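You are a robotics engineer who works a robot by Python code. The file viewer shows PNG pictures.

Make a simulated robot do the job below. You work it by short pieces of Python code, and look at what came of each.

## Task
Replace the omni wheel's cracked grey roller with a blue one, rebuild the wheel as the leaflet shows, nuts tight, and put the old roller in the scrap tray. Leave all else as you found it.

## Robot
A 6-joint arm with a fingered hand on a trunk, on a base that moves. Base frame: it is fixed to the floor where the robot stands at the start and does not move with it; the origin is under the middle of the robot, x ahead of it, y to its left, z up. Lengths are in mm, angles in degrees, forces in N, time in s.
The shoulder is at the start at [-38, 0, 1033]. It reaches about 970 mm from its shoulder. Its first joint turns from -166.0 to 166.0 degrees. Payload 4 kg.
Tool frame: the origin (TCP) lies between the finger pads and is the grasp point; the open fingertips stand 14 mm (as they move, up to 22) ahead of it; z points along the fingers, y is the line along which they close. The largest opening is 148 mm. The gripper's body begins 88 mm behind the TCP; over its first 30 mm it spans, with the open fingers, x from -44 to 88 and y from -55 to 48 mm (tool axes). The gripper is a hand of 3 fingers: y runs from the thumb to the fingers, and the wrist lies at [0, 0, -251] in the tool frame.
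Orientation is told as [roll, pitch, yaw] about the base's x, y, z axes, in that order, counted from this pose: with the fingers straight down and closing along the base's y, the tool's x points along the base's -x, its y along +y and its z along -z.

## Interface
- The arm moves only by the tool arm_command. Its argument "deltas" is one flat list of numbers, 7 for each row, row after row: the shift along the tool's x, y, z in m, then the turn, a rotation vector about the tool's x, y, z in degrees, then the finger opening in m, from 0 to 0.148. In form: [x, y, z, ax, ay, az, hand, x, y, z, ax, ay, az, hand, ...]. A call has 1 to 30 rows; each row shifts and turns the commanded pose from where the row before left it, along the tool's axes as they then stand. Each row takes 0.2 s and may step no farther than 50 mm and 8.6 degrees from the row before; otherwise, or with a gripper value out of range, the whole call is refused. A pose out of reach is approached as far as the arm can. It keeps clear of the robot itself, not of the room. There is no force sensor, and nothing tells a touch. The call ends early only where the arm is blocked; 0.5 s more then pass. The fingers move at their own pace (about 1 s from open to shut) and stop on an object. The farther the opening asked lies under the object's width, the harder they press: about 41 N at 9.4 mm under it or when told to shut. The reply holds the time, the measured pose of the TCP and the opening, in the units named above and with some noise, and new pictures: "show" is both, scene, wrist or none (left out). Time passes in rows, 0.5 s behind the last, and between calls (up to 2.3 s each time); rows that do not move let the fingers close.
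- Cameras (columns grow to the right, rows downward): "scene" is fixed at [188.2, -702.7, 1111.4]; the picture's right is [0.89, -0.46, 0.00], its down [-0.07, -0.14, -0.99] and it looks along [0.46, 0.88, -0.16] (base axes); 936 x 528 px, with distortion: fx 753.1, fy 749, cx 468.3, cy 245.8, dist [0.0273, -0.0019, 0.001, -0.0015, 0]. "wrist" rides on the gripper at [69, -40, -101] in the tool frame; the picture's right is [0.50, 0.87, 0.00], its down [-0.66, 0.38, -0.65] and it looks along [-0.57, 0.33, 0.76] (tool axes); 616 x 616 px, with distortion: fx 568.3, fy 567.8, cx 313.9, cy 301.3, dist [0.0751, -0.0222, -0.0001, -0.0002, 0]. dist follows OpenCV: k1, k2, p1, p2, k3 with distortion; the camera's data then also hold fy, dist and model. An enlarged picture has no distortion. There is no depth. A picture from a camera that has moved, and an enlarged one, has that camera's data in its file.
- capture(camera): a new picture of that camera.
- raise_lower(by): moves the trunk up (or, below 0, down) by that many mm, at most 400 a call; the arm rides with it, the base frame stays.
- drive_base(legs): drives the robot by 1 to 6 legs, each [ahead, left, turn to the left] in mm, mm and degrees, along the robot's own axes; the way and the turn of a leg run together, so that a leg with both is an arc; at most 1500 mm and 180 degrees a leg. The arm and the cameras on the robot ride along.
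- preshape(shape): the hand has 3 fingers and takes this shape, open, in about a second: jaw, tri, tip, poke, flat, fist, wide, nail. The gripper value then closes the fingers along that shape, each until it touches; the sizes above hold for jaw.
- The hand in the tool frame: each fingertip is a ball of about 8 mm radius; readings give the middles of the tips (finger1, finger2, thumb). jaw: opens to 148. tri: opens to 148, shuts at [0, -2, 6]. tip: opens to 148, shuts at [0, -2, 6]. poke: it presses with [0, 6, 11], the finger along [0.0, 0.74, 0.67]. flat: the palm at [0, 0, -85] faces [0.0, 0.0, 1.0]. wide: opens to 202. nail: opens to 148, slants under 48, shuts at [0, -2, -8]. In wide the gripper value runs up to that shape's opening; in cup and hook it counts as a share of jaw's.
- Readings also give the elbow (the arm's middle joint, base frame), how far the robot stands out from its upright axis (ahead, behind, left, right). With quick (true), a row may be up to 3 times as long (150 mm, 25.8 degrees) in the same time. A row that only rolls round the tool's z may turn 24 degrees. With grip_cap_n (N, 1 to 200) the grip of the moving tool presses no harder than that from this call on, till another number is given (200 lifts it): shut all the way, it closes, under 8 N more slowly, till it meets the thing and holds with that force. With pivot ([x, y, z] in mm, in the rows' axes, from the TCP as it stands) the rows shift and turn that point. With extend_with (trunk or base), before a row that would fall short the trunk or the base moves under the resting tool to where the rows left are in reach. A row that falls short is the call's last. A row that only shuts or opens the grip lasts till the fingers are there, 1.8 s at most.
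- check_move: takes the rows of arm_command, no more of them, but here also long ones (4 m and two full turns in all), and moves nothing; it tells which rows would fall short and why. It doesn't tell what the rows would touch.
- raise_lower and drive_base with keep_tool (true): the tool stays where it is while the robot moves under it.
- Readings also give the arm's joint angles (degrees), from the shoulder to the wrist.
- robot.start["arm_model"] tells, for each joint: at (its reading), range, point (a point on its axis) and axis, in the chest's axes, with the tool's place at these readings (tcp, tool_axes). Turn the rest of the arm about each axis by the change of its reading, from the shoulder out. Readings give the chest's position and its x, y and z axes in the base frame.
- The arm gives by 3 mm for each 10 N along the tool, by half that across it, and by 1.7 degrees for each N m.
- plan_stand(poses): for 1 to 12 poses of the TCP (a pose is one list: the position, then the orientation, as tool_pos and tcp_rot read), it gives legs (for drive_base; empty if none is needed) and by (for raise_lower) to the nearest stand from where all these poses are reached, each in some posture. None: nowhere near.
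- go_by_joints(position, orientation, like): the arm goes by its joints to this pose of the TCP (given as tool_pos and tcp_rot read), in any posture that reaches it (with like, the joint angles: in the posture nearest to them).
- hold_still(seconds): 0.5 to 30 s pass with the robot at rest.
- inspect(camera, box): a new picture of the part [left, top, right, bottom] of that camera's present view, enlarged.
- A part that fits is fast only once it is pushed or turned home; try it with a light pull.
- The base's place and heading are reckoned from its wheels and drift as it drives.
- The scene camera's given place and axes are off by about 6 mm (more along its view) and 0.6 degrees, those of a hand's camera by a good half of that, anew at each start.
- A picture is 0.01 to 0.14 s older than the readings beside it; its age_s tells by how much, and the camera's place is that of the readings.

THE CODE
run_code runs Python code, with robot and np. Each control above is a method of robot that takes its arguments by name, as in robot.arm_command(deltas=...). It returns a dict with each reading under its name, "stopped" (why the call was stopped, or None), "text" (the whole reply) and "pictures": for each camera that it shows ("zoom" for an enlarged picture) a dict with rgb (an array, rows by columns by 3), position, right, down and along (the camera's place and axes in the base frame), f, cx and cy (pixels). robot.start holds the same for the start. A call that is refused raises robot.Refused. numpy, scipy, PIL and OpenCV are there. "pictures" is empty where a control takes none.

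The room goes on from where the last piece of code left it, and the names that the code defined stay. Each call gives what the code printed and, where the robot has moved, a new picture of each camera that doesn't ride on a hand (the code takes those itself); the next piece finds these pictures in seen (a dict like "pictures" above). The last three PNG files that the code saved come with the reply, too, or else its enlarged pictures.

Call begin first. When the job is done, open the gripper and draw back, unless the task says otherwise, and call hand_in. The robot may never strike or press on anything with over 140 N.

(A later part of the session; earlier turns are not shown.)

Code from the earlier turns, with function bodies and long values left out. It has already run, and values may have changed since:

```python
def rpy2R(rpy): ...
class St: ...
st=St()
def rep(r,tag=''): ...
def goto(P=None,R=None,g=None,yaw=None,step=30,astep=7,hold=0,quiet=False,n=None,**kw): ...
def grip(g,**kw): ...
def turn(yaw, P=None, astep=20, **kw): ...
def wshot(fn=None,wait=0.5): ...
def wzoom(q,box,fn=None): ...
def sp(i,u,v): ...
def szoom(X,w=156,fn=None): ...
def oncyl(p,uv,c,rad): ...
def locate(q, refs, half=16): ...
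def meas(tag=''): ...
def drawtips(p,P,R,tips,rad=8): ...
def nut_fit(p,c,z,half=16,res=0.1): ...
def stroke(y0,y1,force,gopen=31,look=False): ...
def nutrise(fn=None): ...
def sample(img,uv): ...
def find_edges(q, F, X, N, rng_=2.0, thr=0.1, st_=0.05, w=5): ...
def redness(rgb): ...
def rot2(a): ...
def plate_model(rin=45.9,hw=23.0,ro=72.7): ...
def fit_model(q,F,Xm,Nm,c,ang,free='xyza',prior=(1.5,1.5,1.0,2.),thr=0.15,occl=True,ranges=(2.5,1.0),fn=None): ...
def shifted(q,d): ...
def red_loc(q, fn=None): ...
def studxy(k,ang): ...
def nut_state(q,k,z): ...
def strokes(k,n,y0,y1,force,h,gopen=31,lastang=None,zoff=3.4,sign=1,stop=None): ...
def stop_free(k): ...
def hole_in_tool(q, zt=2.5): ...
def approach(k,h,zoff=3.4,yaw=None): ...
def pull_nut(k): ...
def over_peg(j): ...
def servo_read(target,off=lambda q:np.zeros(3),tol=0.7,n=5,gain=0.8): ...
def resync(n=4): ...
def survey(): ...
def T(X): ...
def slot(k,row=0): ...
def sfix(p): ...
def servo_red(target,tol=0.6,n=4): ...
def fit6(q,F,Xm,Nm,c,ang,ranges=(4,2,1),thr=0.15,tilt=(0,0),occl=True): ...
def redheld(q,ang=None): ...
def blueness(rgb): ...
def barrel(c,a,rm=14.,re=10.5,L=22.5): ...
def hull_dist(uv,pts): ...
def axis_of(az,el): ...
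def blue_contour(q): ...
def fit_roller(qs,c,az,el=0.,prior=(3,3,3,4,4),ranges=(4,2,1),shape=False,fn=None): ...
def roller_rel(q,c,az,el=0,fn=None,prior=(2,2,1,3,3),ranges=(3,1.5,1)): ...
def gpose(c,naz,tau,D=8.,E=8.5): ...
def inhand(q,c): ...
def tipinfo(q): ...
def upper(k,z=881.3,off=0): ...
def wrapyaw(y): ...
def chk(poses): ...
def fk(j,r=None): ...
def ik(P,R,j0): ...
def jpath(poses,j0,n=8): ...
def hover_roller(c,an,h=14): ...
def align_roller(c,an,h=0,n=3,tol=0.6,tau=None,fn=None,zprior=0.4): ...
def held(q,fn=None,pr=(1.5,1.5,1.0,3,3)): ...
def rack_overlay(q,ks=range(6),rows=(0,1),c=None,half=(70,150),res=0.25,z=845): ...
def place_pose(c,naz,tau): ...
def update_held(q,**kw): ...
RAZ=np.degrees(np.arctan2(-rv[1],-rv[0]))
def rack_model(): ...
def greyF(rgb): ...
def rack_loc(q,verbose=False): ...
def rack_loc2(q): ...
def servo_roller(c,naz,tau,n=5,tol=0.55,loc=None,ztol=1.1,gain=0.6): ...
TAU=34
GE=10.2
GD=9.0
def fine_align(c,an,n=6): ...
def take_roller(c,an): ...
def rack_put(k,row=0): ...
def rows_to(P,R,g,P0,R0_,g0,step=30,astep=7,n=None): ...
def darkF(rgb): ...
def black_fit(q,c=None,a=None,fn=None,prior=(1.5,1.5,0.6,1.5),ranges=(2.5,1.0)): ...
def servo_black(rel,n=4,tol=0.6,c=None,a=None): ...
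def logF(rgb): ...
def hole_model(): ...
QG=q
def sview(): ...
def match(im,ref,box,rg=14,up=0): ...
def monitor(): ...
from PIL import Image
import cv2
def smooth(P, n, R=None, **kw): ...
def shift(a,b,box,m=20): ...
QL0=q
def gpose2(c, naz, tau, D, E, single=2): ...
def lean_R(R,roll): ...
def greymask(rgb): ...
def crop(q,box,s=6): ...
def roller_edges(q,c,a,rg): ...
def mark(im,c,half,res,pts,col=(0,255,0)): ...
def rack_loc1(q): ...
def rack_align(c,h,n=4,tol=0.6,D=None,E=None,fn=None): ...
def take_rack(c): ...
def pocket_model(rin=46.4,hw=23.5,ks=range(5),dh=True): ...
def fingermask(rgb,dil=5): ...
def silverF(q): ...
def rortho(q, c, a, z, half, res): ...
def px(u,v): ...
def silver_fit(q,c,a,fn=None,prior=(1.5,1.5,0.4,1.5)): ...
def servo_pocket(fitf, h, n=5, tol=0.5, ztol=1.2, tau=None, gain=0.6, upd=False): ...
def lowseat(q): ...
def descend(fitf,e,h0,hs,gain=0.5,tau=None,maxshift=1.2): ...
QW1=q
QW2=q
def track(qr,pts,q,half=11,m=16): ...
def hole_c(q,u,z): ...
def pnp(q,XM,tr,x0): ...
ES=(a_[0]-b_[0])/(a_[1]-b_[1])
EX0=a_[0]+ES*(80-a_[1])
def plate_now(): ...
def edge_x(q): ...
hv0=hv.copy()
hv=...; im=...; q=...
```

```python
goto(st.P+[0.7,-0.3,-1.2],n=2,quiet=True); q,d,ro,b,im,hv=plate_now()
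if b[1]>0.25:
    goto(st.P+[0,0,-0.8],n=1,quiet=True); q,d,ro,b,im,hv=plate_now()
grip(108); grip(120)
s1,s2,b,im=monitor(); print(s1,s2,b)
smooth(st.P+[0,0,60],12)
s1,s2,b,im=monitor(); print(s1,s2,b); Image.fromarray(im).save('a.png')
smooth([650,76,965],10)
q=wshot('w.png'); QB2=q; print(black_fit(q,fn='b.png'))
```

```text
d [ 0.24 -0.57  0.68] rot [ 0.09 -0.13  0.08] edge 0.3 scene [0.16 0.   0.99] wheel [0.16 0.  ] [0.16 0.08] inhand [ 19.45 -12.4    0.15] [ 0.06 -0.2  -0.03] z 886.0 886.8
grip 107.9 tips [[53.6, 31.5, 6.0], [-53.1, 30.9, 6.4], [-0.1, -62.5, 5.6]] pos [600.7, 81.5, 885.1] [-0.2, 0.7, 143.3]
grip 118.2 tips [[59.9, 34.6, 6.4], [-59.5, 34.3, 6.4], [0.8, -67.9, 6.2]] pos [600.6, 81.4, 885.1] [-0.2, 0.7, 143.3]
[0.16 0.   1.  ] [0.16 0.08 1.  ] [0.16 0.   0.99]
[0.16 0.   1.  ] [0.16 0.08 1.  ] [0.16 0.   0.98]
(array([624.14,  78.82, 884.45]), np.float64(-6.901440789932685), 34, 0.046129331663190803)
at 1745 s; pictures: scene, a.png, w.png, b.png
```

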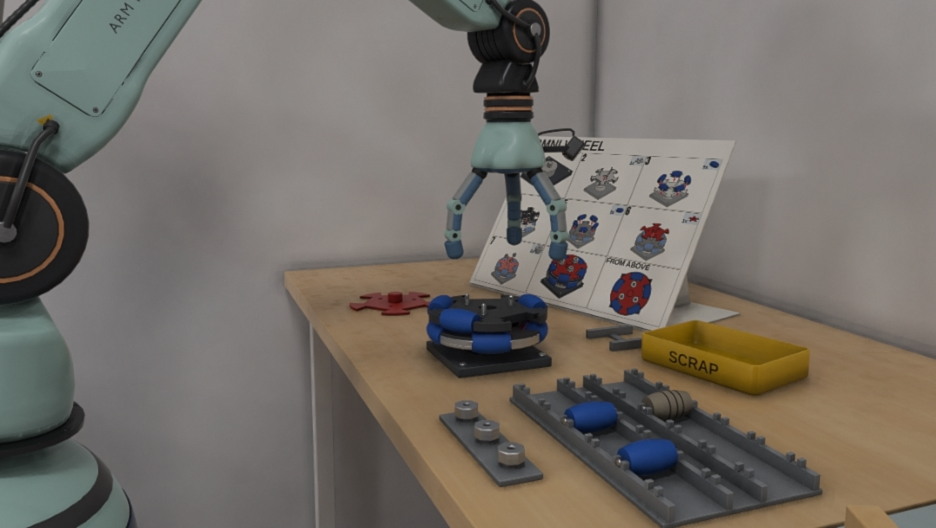

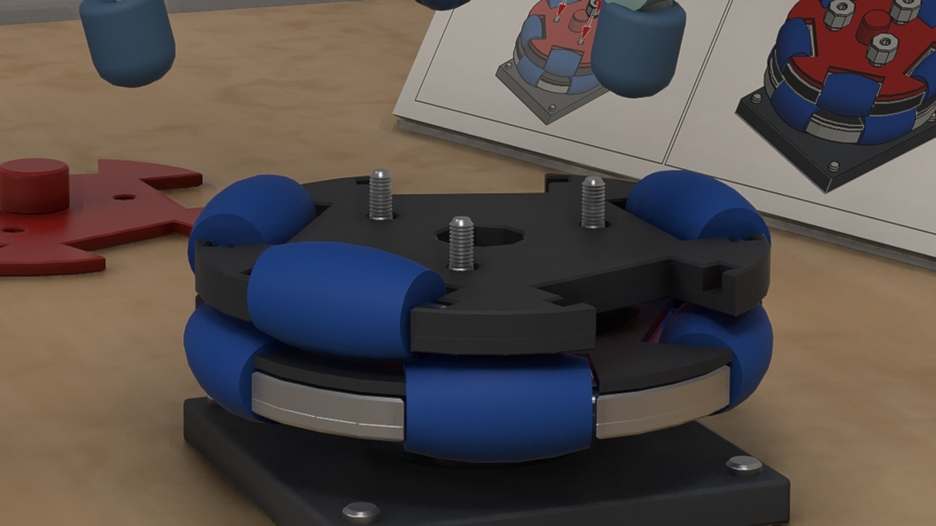

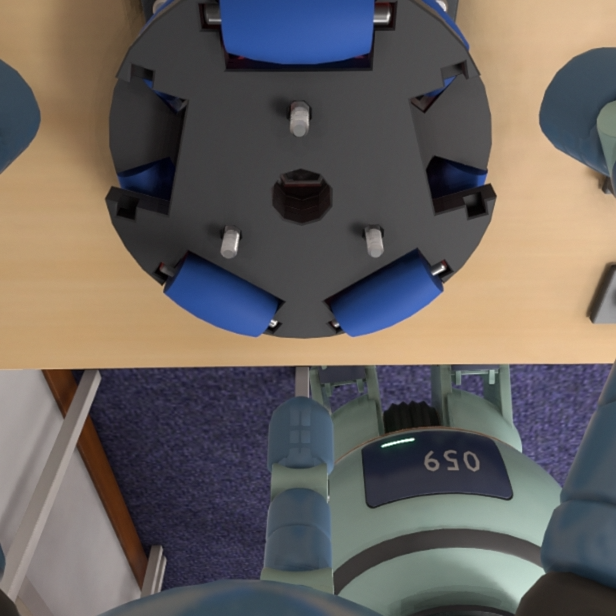

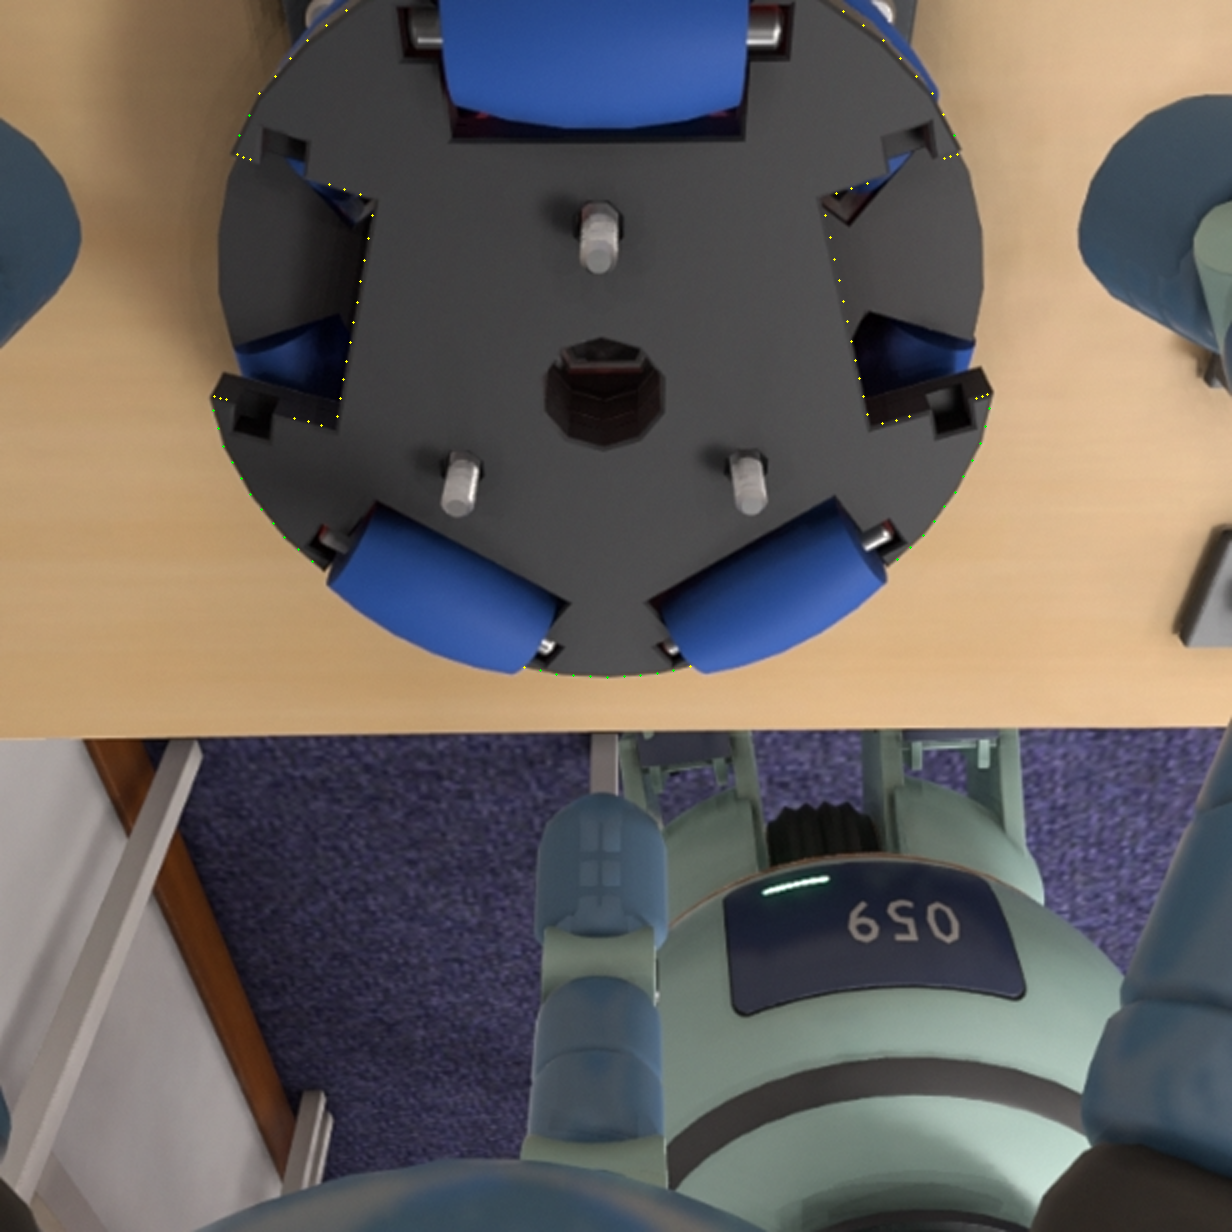

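```python
r=robot.preshape(shape='jaw'); st.g=148; grip(50,grip_cap_n=6)
smooth([630,20,965],10)
A4=281.3; c4=np.r_[622.7,78.9,881.3]+61*rot2(A4)[:,0]
yaw4=A4+180+150-720; print(yaw4); turn(yaw4)
P,R=gpose(c4,A4+180,-TAU,GD,GE); print(chk([(P+[0,0,70],R),(P+[0,0,30],R),(P,R)]))
rep(smooth(P+[0,0,70],14,R=R)); rep(smooth(P+[0,0,28],10))
q=wshot('w.png'); Q4=q
c0=np.array([622.7,78.9,885]); a0=A4
def frame_check(q,c0,a0,z,fn,hw=23.5,rin=45.6):
    im=rortho(q,c0+28*rot2(a0)[:,0],a0,z,(47,48),0.09); im=(255*(im/255.)**0.55).astype(np.uint8)
    def px(u,v): return (int(round((v+48)/0.09)),int(round((u-28+47)/0.09)))
    for u,v in [(0,0),(61,29.5),(61,-29.5),(57.2,27),(64.8,27),(57.2,-27),(64.8,-27),(rin,hw),(rin,-hw),(rin,0),(0,11.5),(0,-11.5),(-11.5,0),(11.5,0)]: cv2.drawMarker(im,px(u,v),(0,255,0),cv2.MARKER_CROSS,14,1)
    Image.fromarray(im).save(fn)
frame_check(q,c0,a0,885,'a.png')
```

```text
grip 48.4 tips [[28.5, 16.0, 5.7], [-28.8, 17.2, 6.0], [0.2, -32.9, 6.0]] pos [651.4, 75.7, 964.0] [-0.2, 0.7, 143.3]
-108.70000000000005
every row is in reach
fingertips at the last pose, as now bent (base frame): [[659.0, 43.0, 898.0], [640.0, -3.0, 871.0], [603.0, 32.0, 898.0]]
 t=1755.8 pos [634.8, 21.1, 965.8] rot [-18.2, 28.9, -113.0] g 48.1 err [0.49 0.29 1.01] j [12.9, 22.4, 0.0, 89.8, 33.9, 75.7, -8.8] 
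 t=1758.0 pos [634.3, 20.1, 923.9] rot [-18.2, 28.9, -113.0] g 48.1 err [-0.01 -0.71  1.11] j [12.7, 25.6, 0.0, 91.9, 34.9, 71.3, -11.7]
at 1759 s; pictures: scene, w.png, a.png
```

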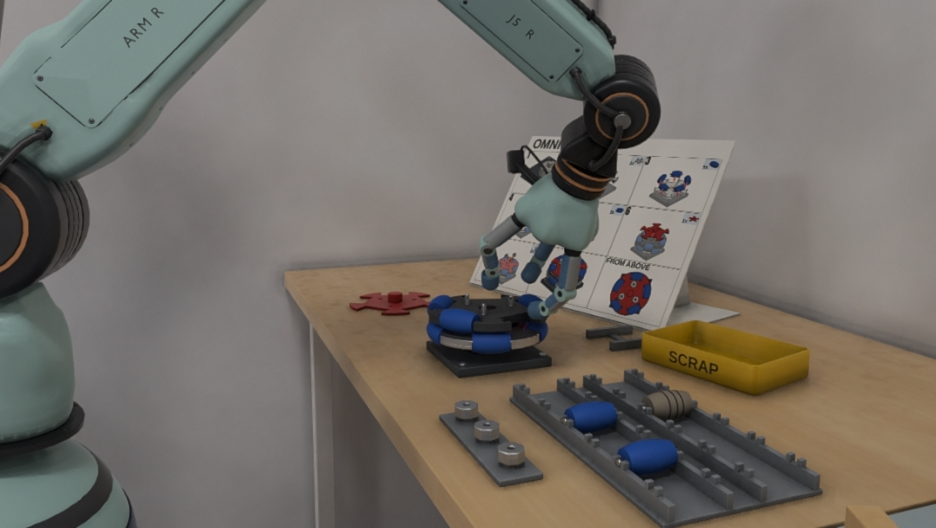

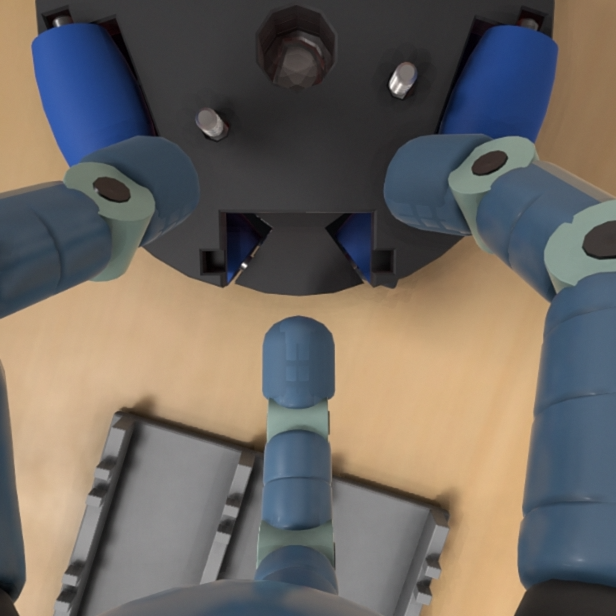

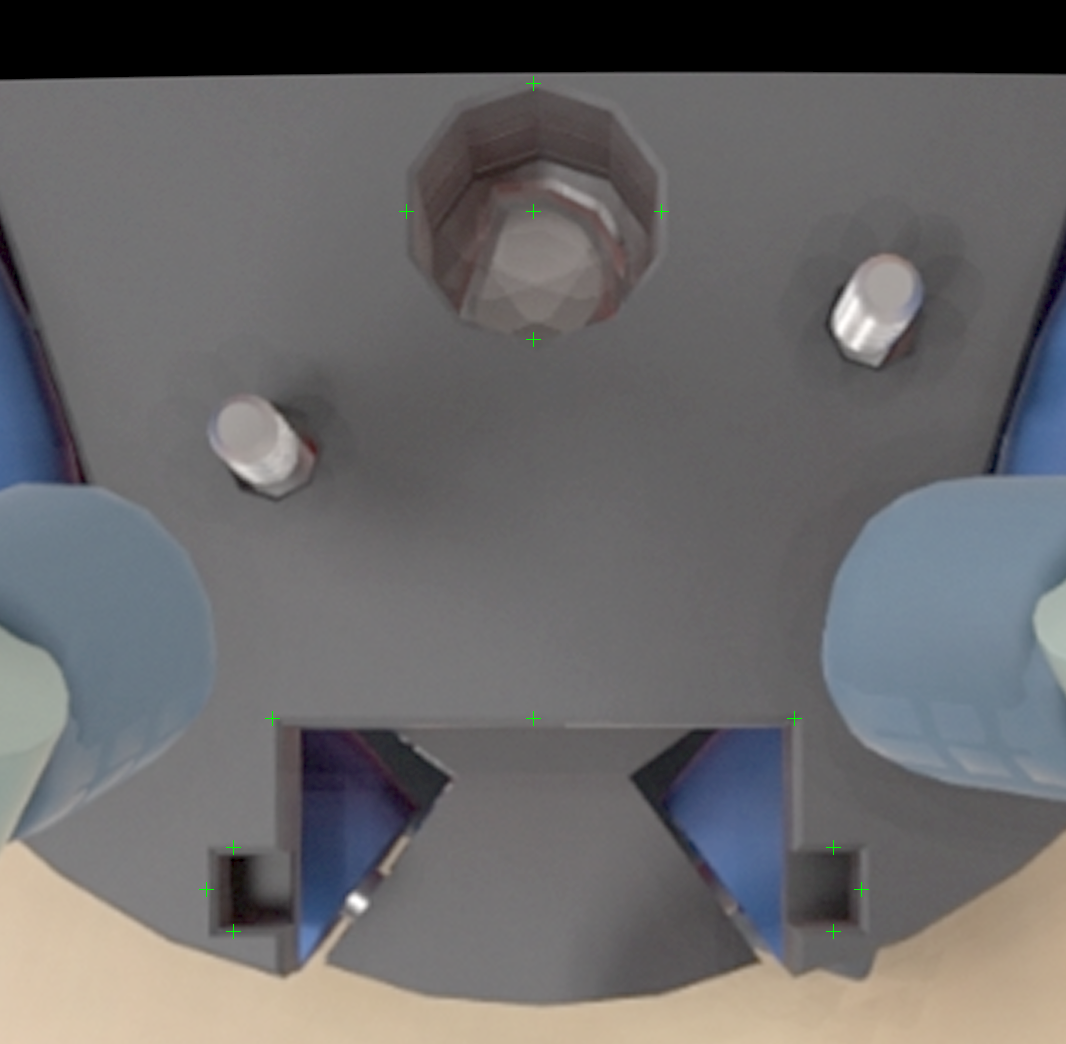

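```python
UC=c0+0.35*rot2(a0)[:,1]+0.1*rot2(a0)[:,0]; UA=a0+0.15-288   # plate frame of pocket k=0
def blackF(q):
    F=np.log(q['rgb'][...,0].astype(np.float32)+12); F[fingermask(q['rgb'])]=np.nan; return F
ph=np.radians(np.arange(0,360,15)); CN=np.c_[np.cos(ph),np.sin(ph),0*ph]
def stud_off(q,c,a,k):
    s=np.r_[c[:2],896.2]+32*rot2(a+120*k)[:,0]
    f=fit_model(q,blackF(q),2.9*CN,CN,s,0,free='xy',prior=(2,2,1,1),thr=0.3,ranges=(1.5,0.7))
    return None if f is None else (rot2(a).T@(f[0]-np.r_[c[:2],885]),f[2:])
for k in range(3): print(k,stud_off(Q4,UC,UA,k),stud_off(QB2,UC,UA,k))
def upper_model(studs,rin=46.2):
    X,N=pocket_model(rin,23.0); X=list(X); N=list(N)
    for s in studs:
        for n_ in CN: X.append(s+2.9*n_); N.append(n_)
    return np.array(X),np.array(N)
UM=upper_model([stud_off(Q4,UC,UA,k)[0] for k in (0,2)])
def upper_fit(q,fn=None): return fit_model(q,blackF(q),*UM,UC,UA,prior=(1.5,1.5,0.4,1.5),thr=0.25,occl=True,ranges=(1.8,0.7),fn=fn)
print(upper_fit(Q4,'a.png'),UC,UA)
```

```text
0 (array([31.3 , -0.17, 11.2 ]), (12, 0.044589544490329036)) (array([32.71, -0.11, 11.2 ]), (12, 0.18004126027999923))
1 None (array([-15.55,  27.62,  11.2 ]), (12, 0.04311419526940253))
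2 (array([-16.14, -28.13,  11.2 ]), (11, 0.187308438389349)) (array([-15.57, -27.75,  11.2 ]), (12, 0.05470790589062094))
(array([622.82,  79.18, 883.56]), np.float64(-6.340117032511835), 55, 0.18896689341254533) [623.06  78.87 885.  ] -6.550000000000011
at 1759 s; pictures: a.png
```

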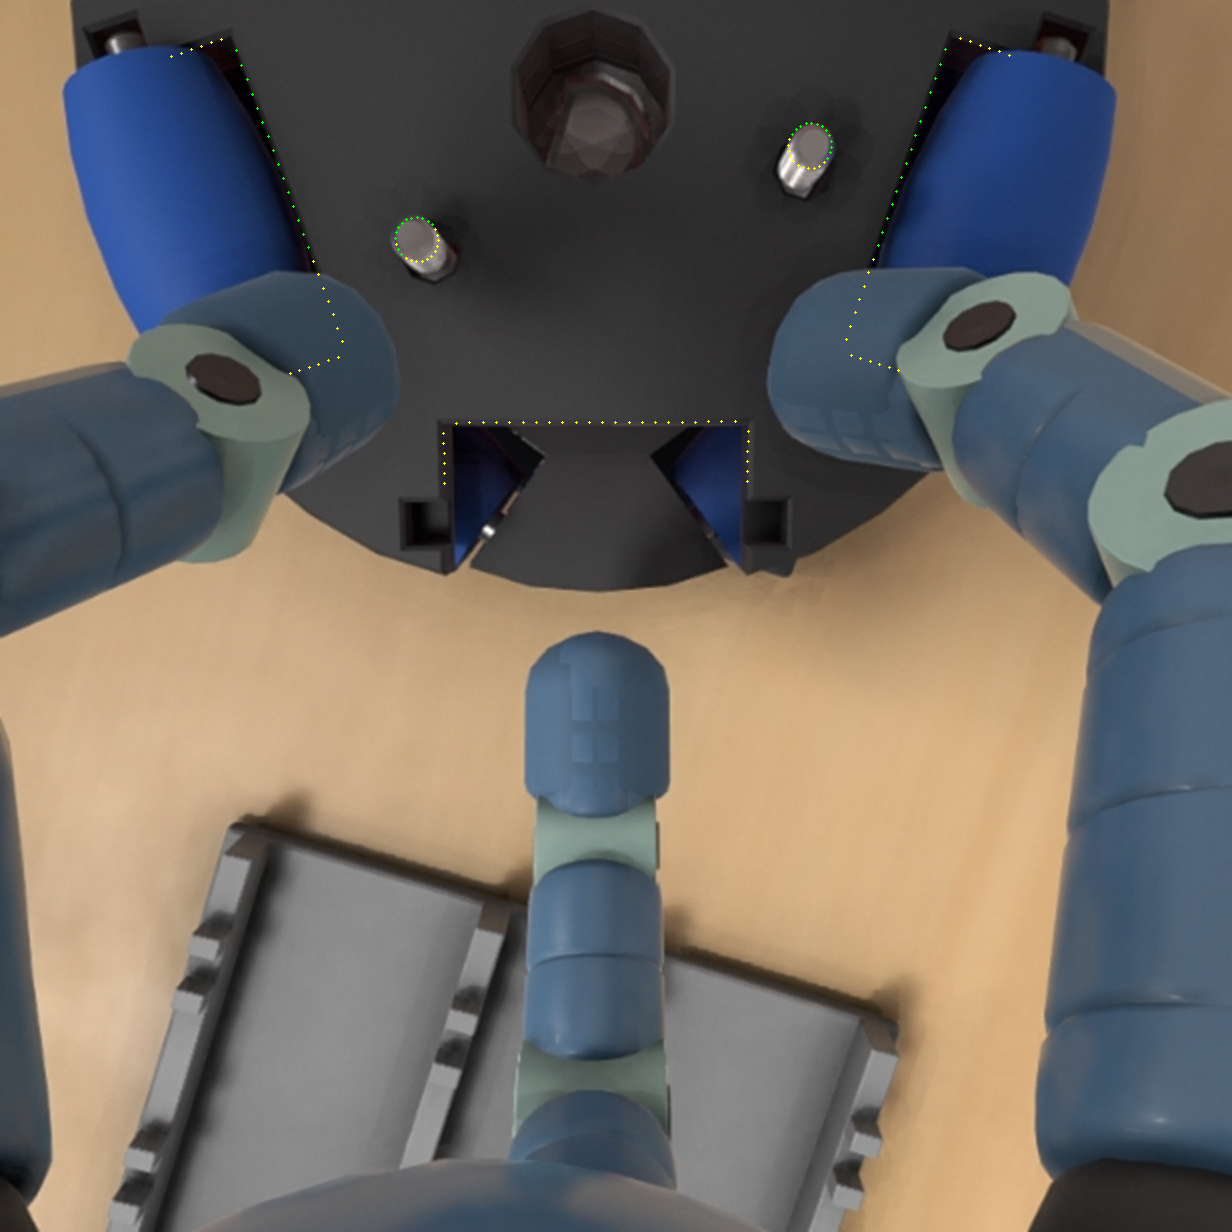

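```python
UM=upper_model([stud_off(Q4,UC,UA,k)[0] for k in (0,2)],rin=45.75)
def make_seat(k,qref,cdir):
    f=upper_fit(qref); an=f[1]+72*k; off=rot2(an).T@(cdir-f[0]); off[2]=0; print('fit',f,'pocket in its frame',off); z0=f[0][2]
    def seat(q):
        f=upper_fit(q); an=f[1]+72*k; c=f[0]+rot2(an)@off; c[2]=881.3+0.5*(f[0][2]-z0); return c,an
    return seat
seat4=make_seat(4,Q4,UC+61.1*rot2(UA+288)[:,0]+0.1*rot2(UA+288)[:,1]); print(seat4(Q4))
def fetch(k):
    c=slot(k,0)-[0,0,4]; P,R=gpose(c,RAZ,-14,GD,GE)
    smooth(P+[0,0,100],16,R=R); grip(52); smooth(P+[0,0,20],10)
    q,f=rack_align(c,18,n=3,E=10.3)
    goto(st.P+[0,0,-17.5],step=3.5,quiet=True)
    q,f=rack_align(f[0],0,n=5,tol=0.7,E=10.3)
    q,f=take_rack(f[0])
    smooth(st.P+[0,0,30],8); q=wshot('w.png'); print(update_held(q),inhand(q,q['P']+q['R']@st.hv),tipinfo(q)); return q
smooth(st.P+[0,0,42],8)
q=fetch(2)
```

```text
fit (array([622.94,  78.77, 885.09]), np.float64(-6.357761075146929), 56, 0.15447999923297856) pocket in its frame [61.03  0.03  0.  ]
(array([635.29,  19.01, 881.3 ]), np.float64(281.6422389248531))
grip 49.6 tips [[29.6, 17.1, 6.3], [-29.2, 16.6, 5.2], [-0.3, -33.5, 6.0]] pos [592.7, -169.1, 952.4] [-6.7, 12.0, -126.5]
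  align [ 591.02 -176.94  840.88] az -5.9 (132, 0.05) inhand [14.34 -3.83 30.11] e [-3.68 -0.18 -2.5 ] ea [0.34 0.3  0.05]
  align [ 590.02 -176.28  840.48] az -5.8 (131, 0.05) inhand [13.01 -0.32 27.91] e [-0.14  0.24 -0.03] ea [0.31 0.27 0.07]
  align [ 590.29 -175.77  841.27] az -5.9 (97, 0.05) inhand [ 8.94 -1.5  10.63] e [-1.43  0.23 -0.29] ea [0.3  0.27 0.08]
  align [ 590.08 -177.04  841.77] az -6.0 (113, 0.05) inhand [ 8.31 -0.2  10.74] e [-0.05  0.71 -0.23] ea [ 0.35  0.28 -0.14]
  align [ 590.95 -176.56  840.96] az -6.2 (102, 0.04) inhand [ 9.75  0.33 10.58] e [ 0.36 -0.75 -0.42] ea [ 0.29  0.3  -0.29]
  align [ 589.73 -176.37  840.64] az -6.1 (110, 0.05) inhand [ 9.14  0.61 10.52] e [ 0.59 -0.2  -0.22] ea [0.26 0.14 0.38]
[589.0, -169.8, 852.0] 24.0 [[13.6, 7.0, 4.9], [-24.2, 14.0, 6.5], [-0.1, -16.4, 4.7]]
up (array([ 590.05, -177.79,  847.44]), np.float64(-6.756145248009544), np.float64(-0.6894165467543759)) [ 9.68  1.55 10.37] [ 589.2  -170.72  859.8 ] [ 588.62 -169.65  858.71] w 25.2 r [15.9 27.8 16.4] z [5.2 5.8 4.7]
(array([ 590.88, -176.91,  876.24]), np.float64(-8.540980169521635), np.float64(-1.5559742452574552), array([13.9 , 10.5 , 22.05]), 65, 0.05) [10.18  1.14 10.65] w 25.2 r [15.9 28.6 16.4] z [5.2 5.1 4.7]
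at 1779 s; pictures: scene, w.png
```

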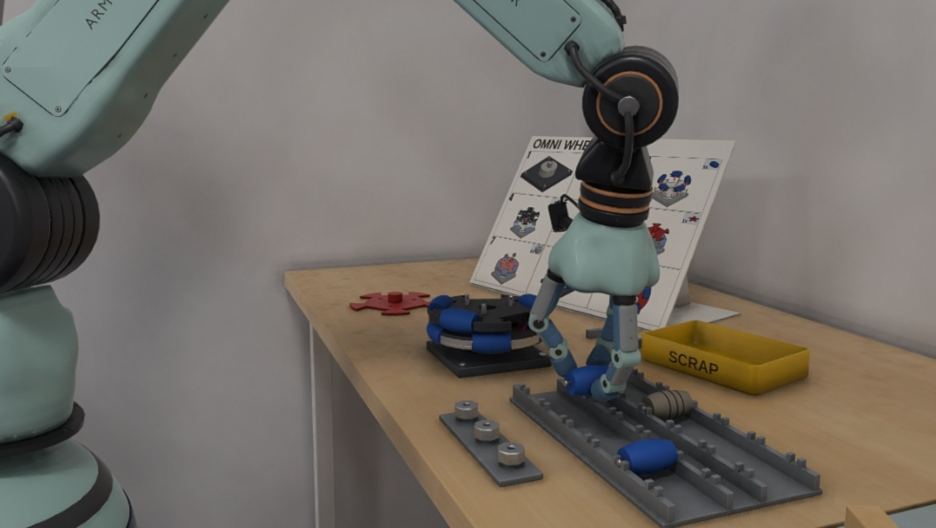

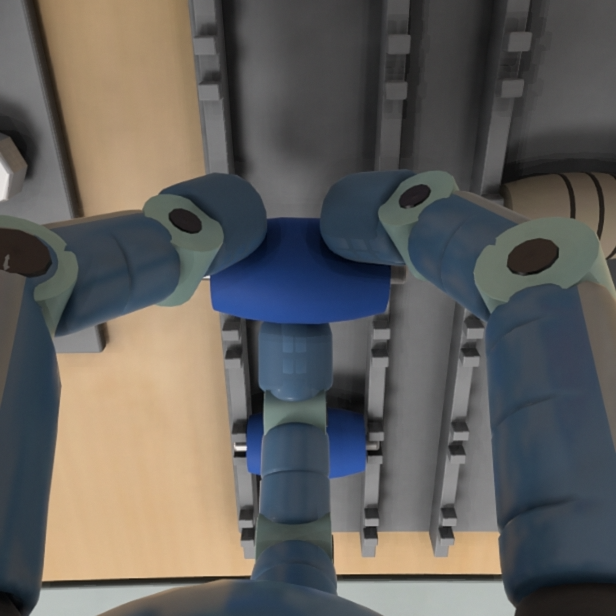

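```python
smooth([st.P[0],st.P[1],960],10)
tg,an=seat4(Q4)
P,R=place_pose(tg,an+180,TAU); smooth(P+[0,0,68],18,R=R); smooth(P+[0,0,30],8)
q=wshot(); print(update_held(q),inhand(q,q['P']+q['R']@st.hv),tipinfo(q))
q,e=servo_pocket(seat4,17,n=6,upd=True,tol=0.6); upper_fit(q,'b.png')
pa=szoom(tg+[0,0,10],w=156,fn='a.png')
```

```text
(array([637.1 ,  18.14, 908.84]), np.float64(12.511933312761567), np.float64(0.4679763471900904), array([13.9 , 10.5 , 22.05]), 67, 0.04) [ 9.87  1.38 10.5 ] w 25.5 r [15.9 28.5 16.4] z [5.2 5.5 4.7]
  seat [636.24  19.21 880.75] 281.6 roller [637.09  18.15 908.96] e(rad,lat,z) [ -1.21  -0.62 -11.21] ea [ 0.4   0.26 -0.82] shift [ 0.03 -0.02 -0.05] daz 0.8 el 0.3
  seat [635.36  19.48 881.04] 281.7 roller [635.36  19.96 900.97] e(rad,lat,z) [ 0.47 -0.1  -2.94] ea [ 0.09  0.07 -0.35] shift [0.   0.03 0.  ] daz 0.3 el 0.1
  seat [635.86  19.88 880.66] 281.7 roller [636.43  20.15 897.34] e(rad,lat,z) [ 0.15 -0.61  0.33] ea [ 0.03  0.07 -0.38] shift [ 0.02 -0.01 -0.02] daz 0.4 el 0.1
  seat [635.82  19.91 880.69] 281.7 roller [636.43  20.13 897.38] e(rad,lat,z) [ 0.1  -0.63  0.31] ea [ 0.04  0.06 -0.36] shift [-0.02  0.    0.  ] daz 0.4 el 0.1
  seat [635.87  19.63 880.98] 281.7 roller [635.94  20.15 898.32] e(rad,lat,z) [ 0.49 -0.17 -0.34] ea [ 0.02  0.15 -0.42] shift [0.01 0.01 0.  ] daz 0.4 el 0.3
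at 1792 s; pictures: scene, b.png, a.png
```

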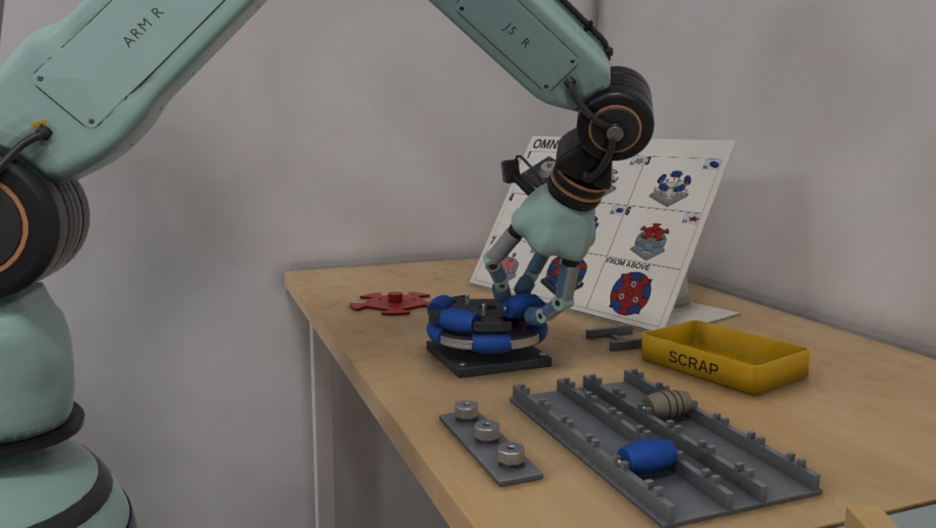

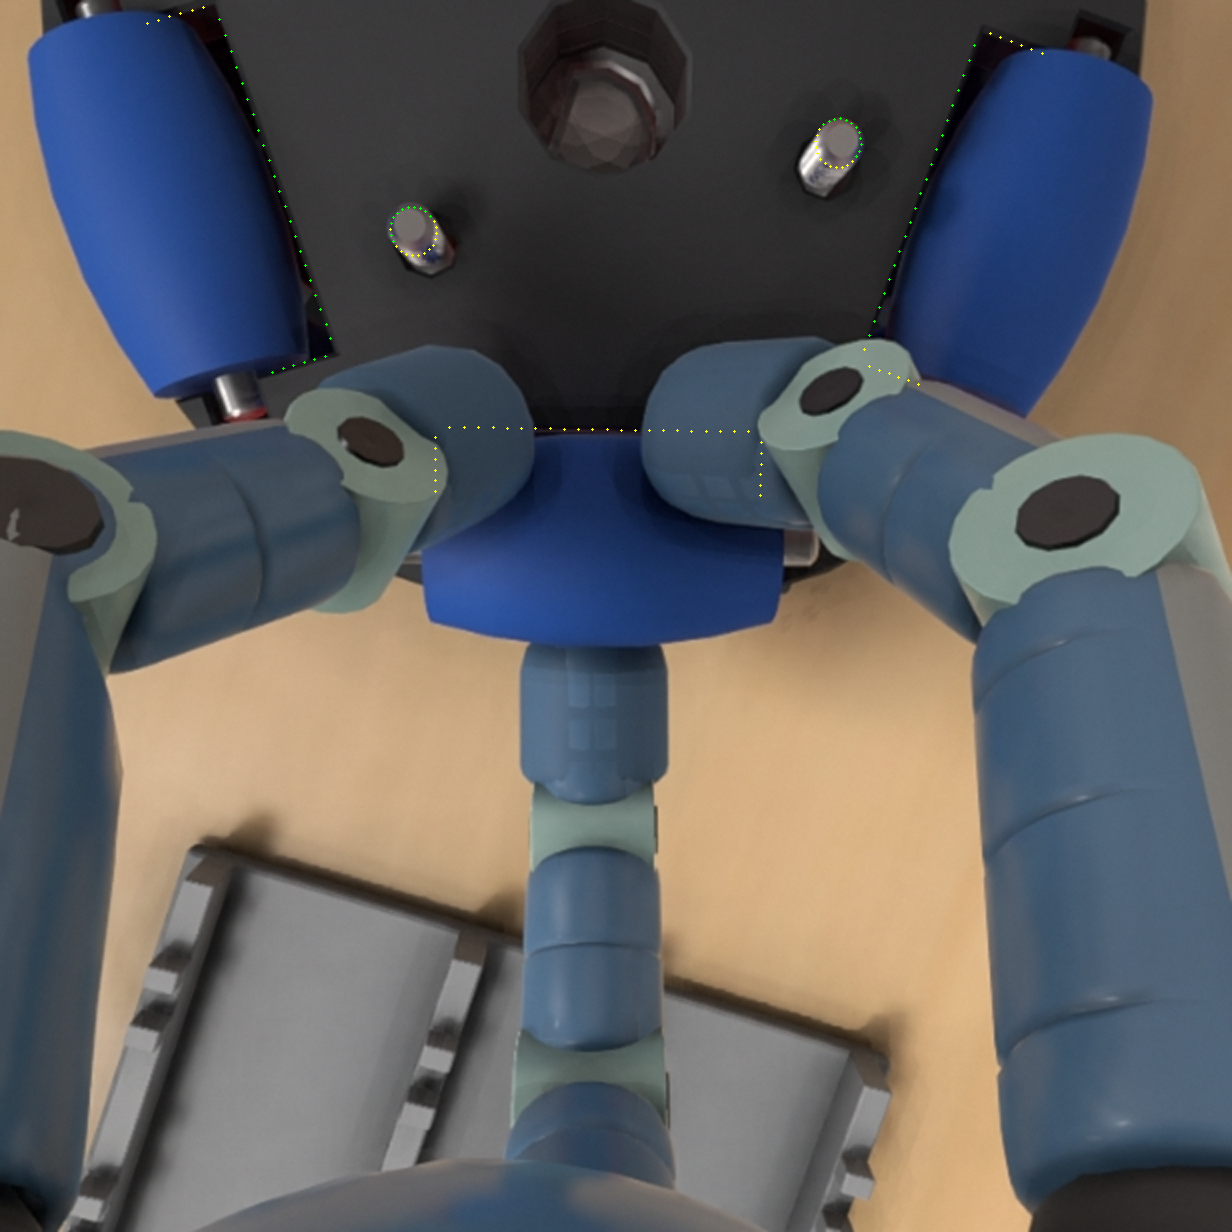

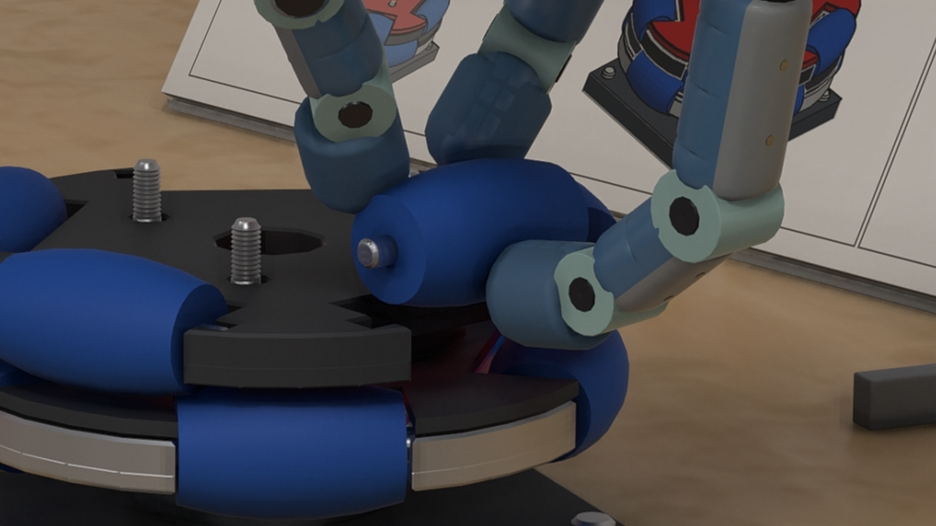

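```python
q,e,h=descend(seat4,e,17,[14.5,12,9.5,7.5,5,3,1.3],gain=0.55)
pa=szoom(tg+[0,0,10],w=156,fn='a.png'); Image.fromarray(q['rgb']).save('w.png')
```

```text
seat [634.62  19.36 880.99] 281.7 roller [634.45  19.4  895.82] e(rad,lat,z) [ 0.07  0.16 -0.33] ea [ 0.06  0.18 -0.4 ] shift [ 0.02 -0.02 -0.02] daz 0.4 el 0.2
  seat [636.51  19.46 881.27] 281.7 roller [635.87  18.65 893.03] e(rad,lat,z) [-0.66  0.79  0.24] ea [ 0.06  0.15 -0.41] shift [ 0.03 -0.03 -0.03] daz 0.4 el 0.2
  seat [635.91  19.78 881.12] 281.8 roller [635.23  18.93 891.76] e(rad,lat,z) [-0.69  0.84 -1.15] ea [ 0.05  0.2  -0.34] shift [ 0.01 -0.03 -0.02] daz 0.2 el 0.0
  seat [635.78  19.18 881.39] 281.8 roller [636.58  19.84 888.48] e(rad,lat,z) [ 0.49 -0.92  0.41] ea [ 0.03  0.18 -0.35] shift [ 0.05 -0.09  0.23] daz 0.2 el 0.5
  seat [635.52  19.55 881.21] 281.7 roller [635.48  19.88 886.08] e(rad,lat,z) [ 0.33 -0.03  0.13] ea [ 0.05  0.15 -0.49] shift [ 0.05 -0.05  0.29] daz 0.4 el 0.5
  seat [635.55  19.79 880.87] 281.8 roller [635.41  20.07 883.19] e(rad,lat,z) [0.3  0.08 0.68] ea [ 0.05  0.19 -0.37] shift [ 0.08 -0.04  0.24] daz 0.2 el 0.7
  seat [635.95  19.66 880.25] 281.8 roller [635.79  19.94 880.79] e(rad,lat,z) [0.3  0.1  0.76] ea [ 0.04  0.17 -0.36] shift [ 0.07 -0.05  0.24] daz 0.1 el 0.3
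at 1800 s; pictures: scene, a.png, w.png
```

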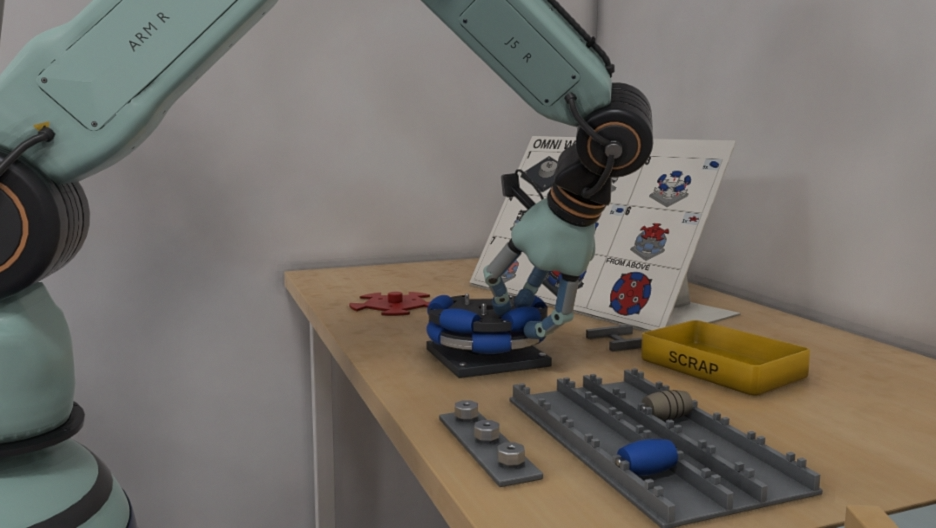

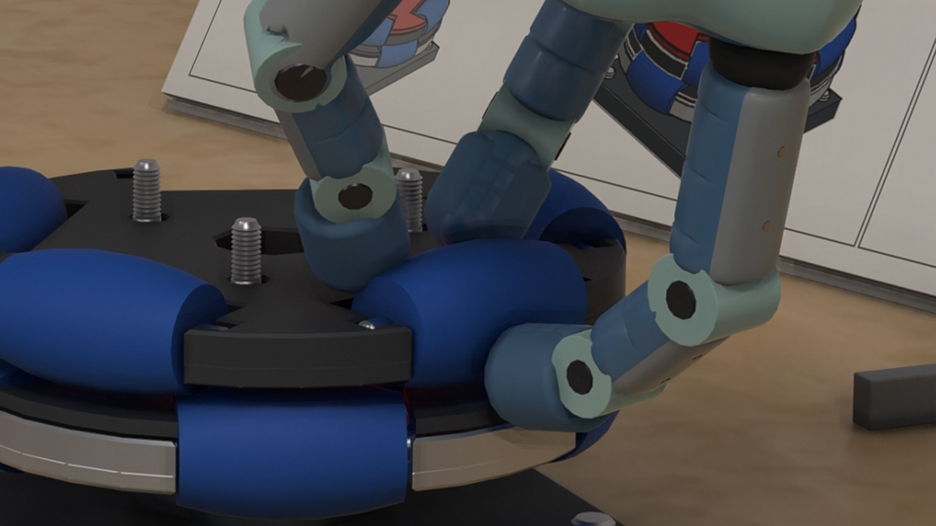

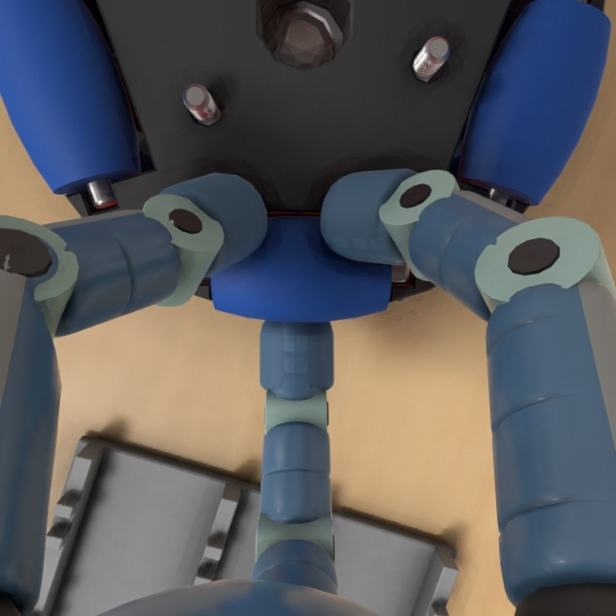

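```python
grip(50); smooth(st.P+[0,0,30],10)
q=wshot('w.png'); f=roller_rel(q,tg,an+90,prior=(2,2,1.5,2,1.5)); print(f,seat4(q))
smooth(st.P+[0,0,42],8)
A1=UA+72; c1=np.r_[UC[:2],881.3]+61*rot2(A1)[:,0]
smooth([635,40,968],12,R=rpy2R([0,0,yaw4])); st.yaw=yaw4
yaw1=A1+180+150-360; print(yaw1); turn(yaw1)
P,R=gpose(c1,A1+180,-TAU,GD,GE); print(chk([(P+[0,0,70],R),(P+[0,0,30],R),(P,R)]))
rep(smooth(P+[0,0,70],16,R=R)); rep(smooth(P+[0,0,28],10))
q=wshot('w2.png'); Q1=q
frame_check(q,UC,A1,885,'a.png')
```

```text
grip 49.5 tips [[28.8, 15.7, 6.2], [-29.3, 17.7, 6.1], [0.4, -33.3, 6.8]] pos [632.4, 21.3, 895.5] [-16.2, 30.3, -110.8]
(array([635.03,  20.04, 881.46]), np.float64(371.8333289815143), np.float64(-0.04360544257793563), array([13.9 , 10.5 , 22.05]), 124, 0.05) (array([635.05,  20.25, 881.24]), np.float64(281.68293619744236))
35.44999999999999
every row is in reach
fingertips at the last pose, as now bent (base frame): [[615.0, 130.0, 898.0], [658.0, 155.0, 870.0], [666.0, 106.0, 898.0]]
 t=1814.4 pos [648.0, 133.9, 964.7] rot [-19.2, 28.5, 30.7] g 49.5 err [ 0.32  1.14 -0.09] j [-26.0, 36.8, 0.0, 65.2, -25.8, 95.6, -95.3] 
 t=1816.7 pos [646.7, 134.0, 921.3] rot [-19.2, 28.6, 30.7] g 49.5 err [-0.98  1.24 -1.49] j [-25.8, 39.3, 0.0, 67.8, -25.8, 91.0, -93.2]
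at 1817 s; pictures: scene, w.png, w2.png, a.png
```

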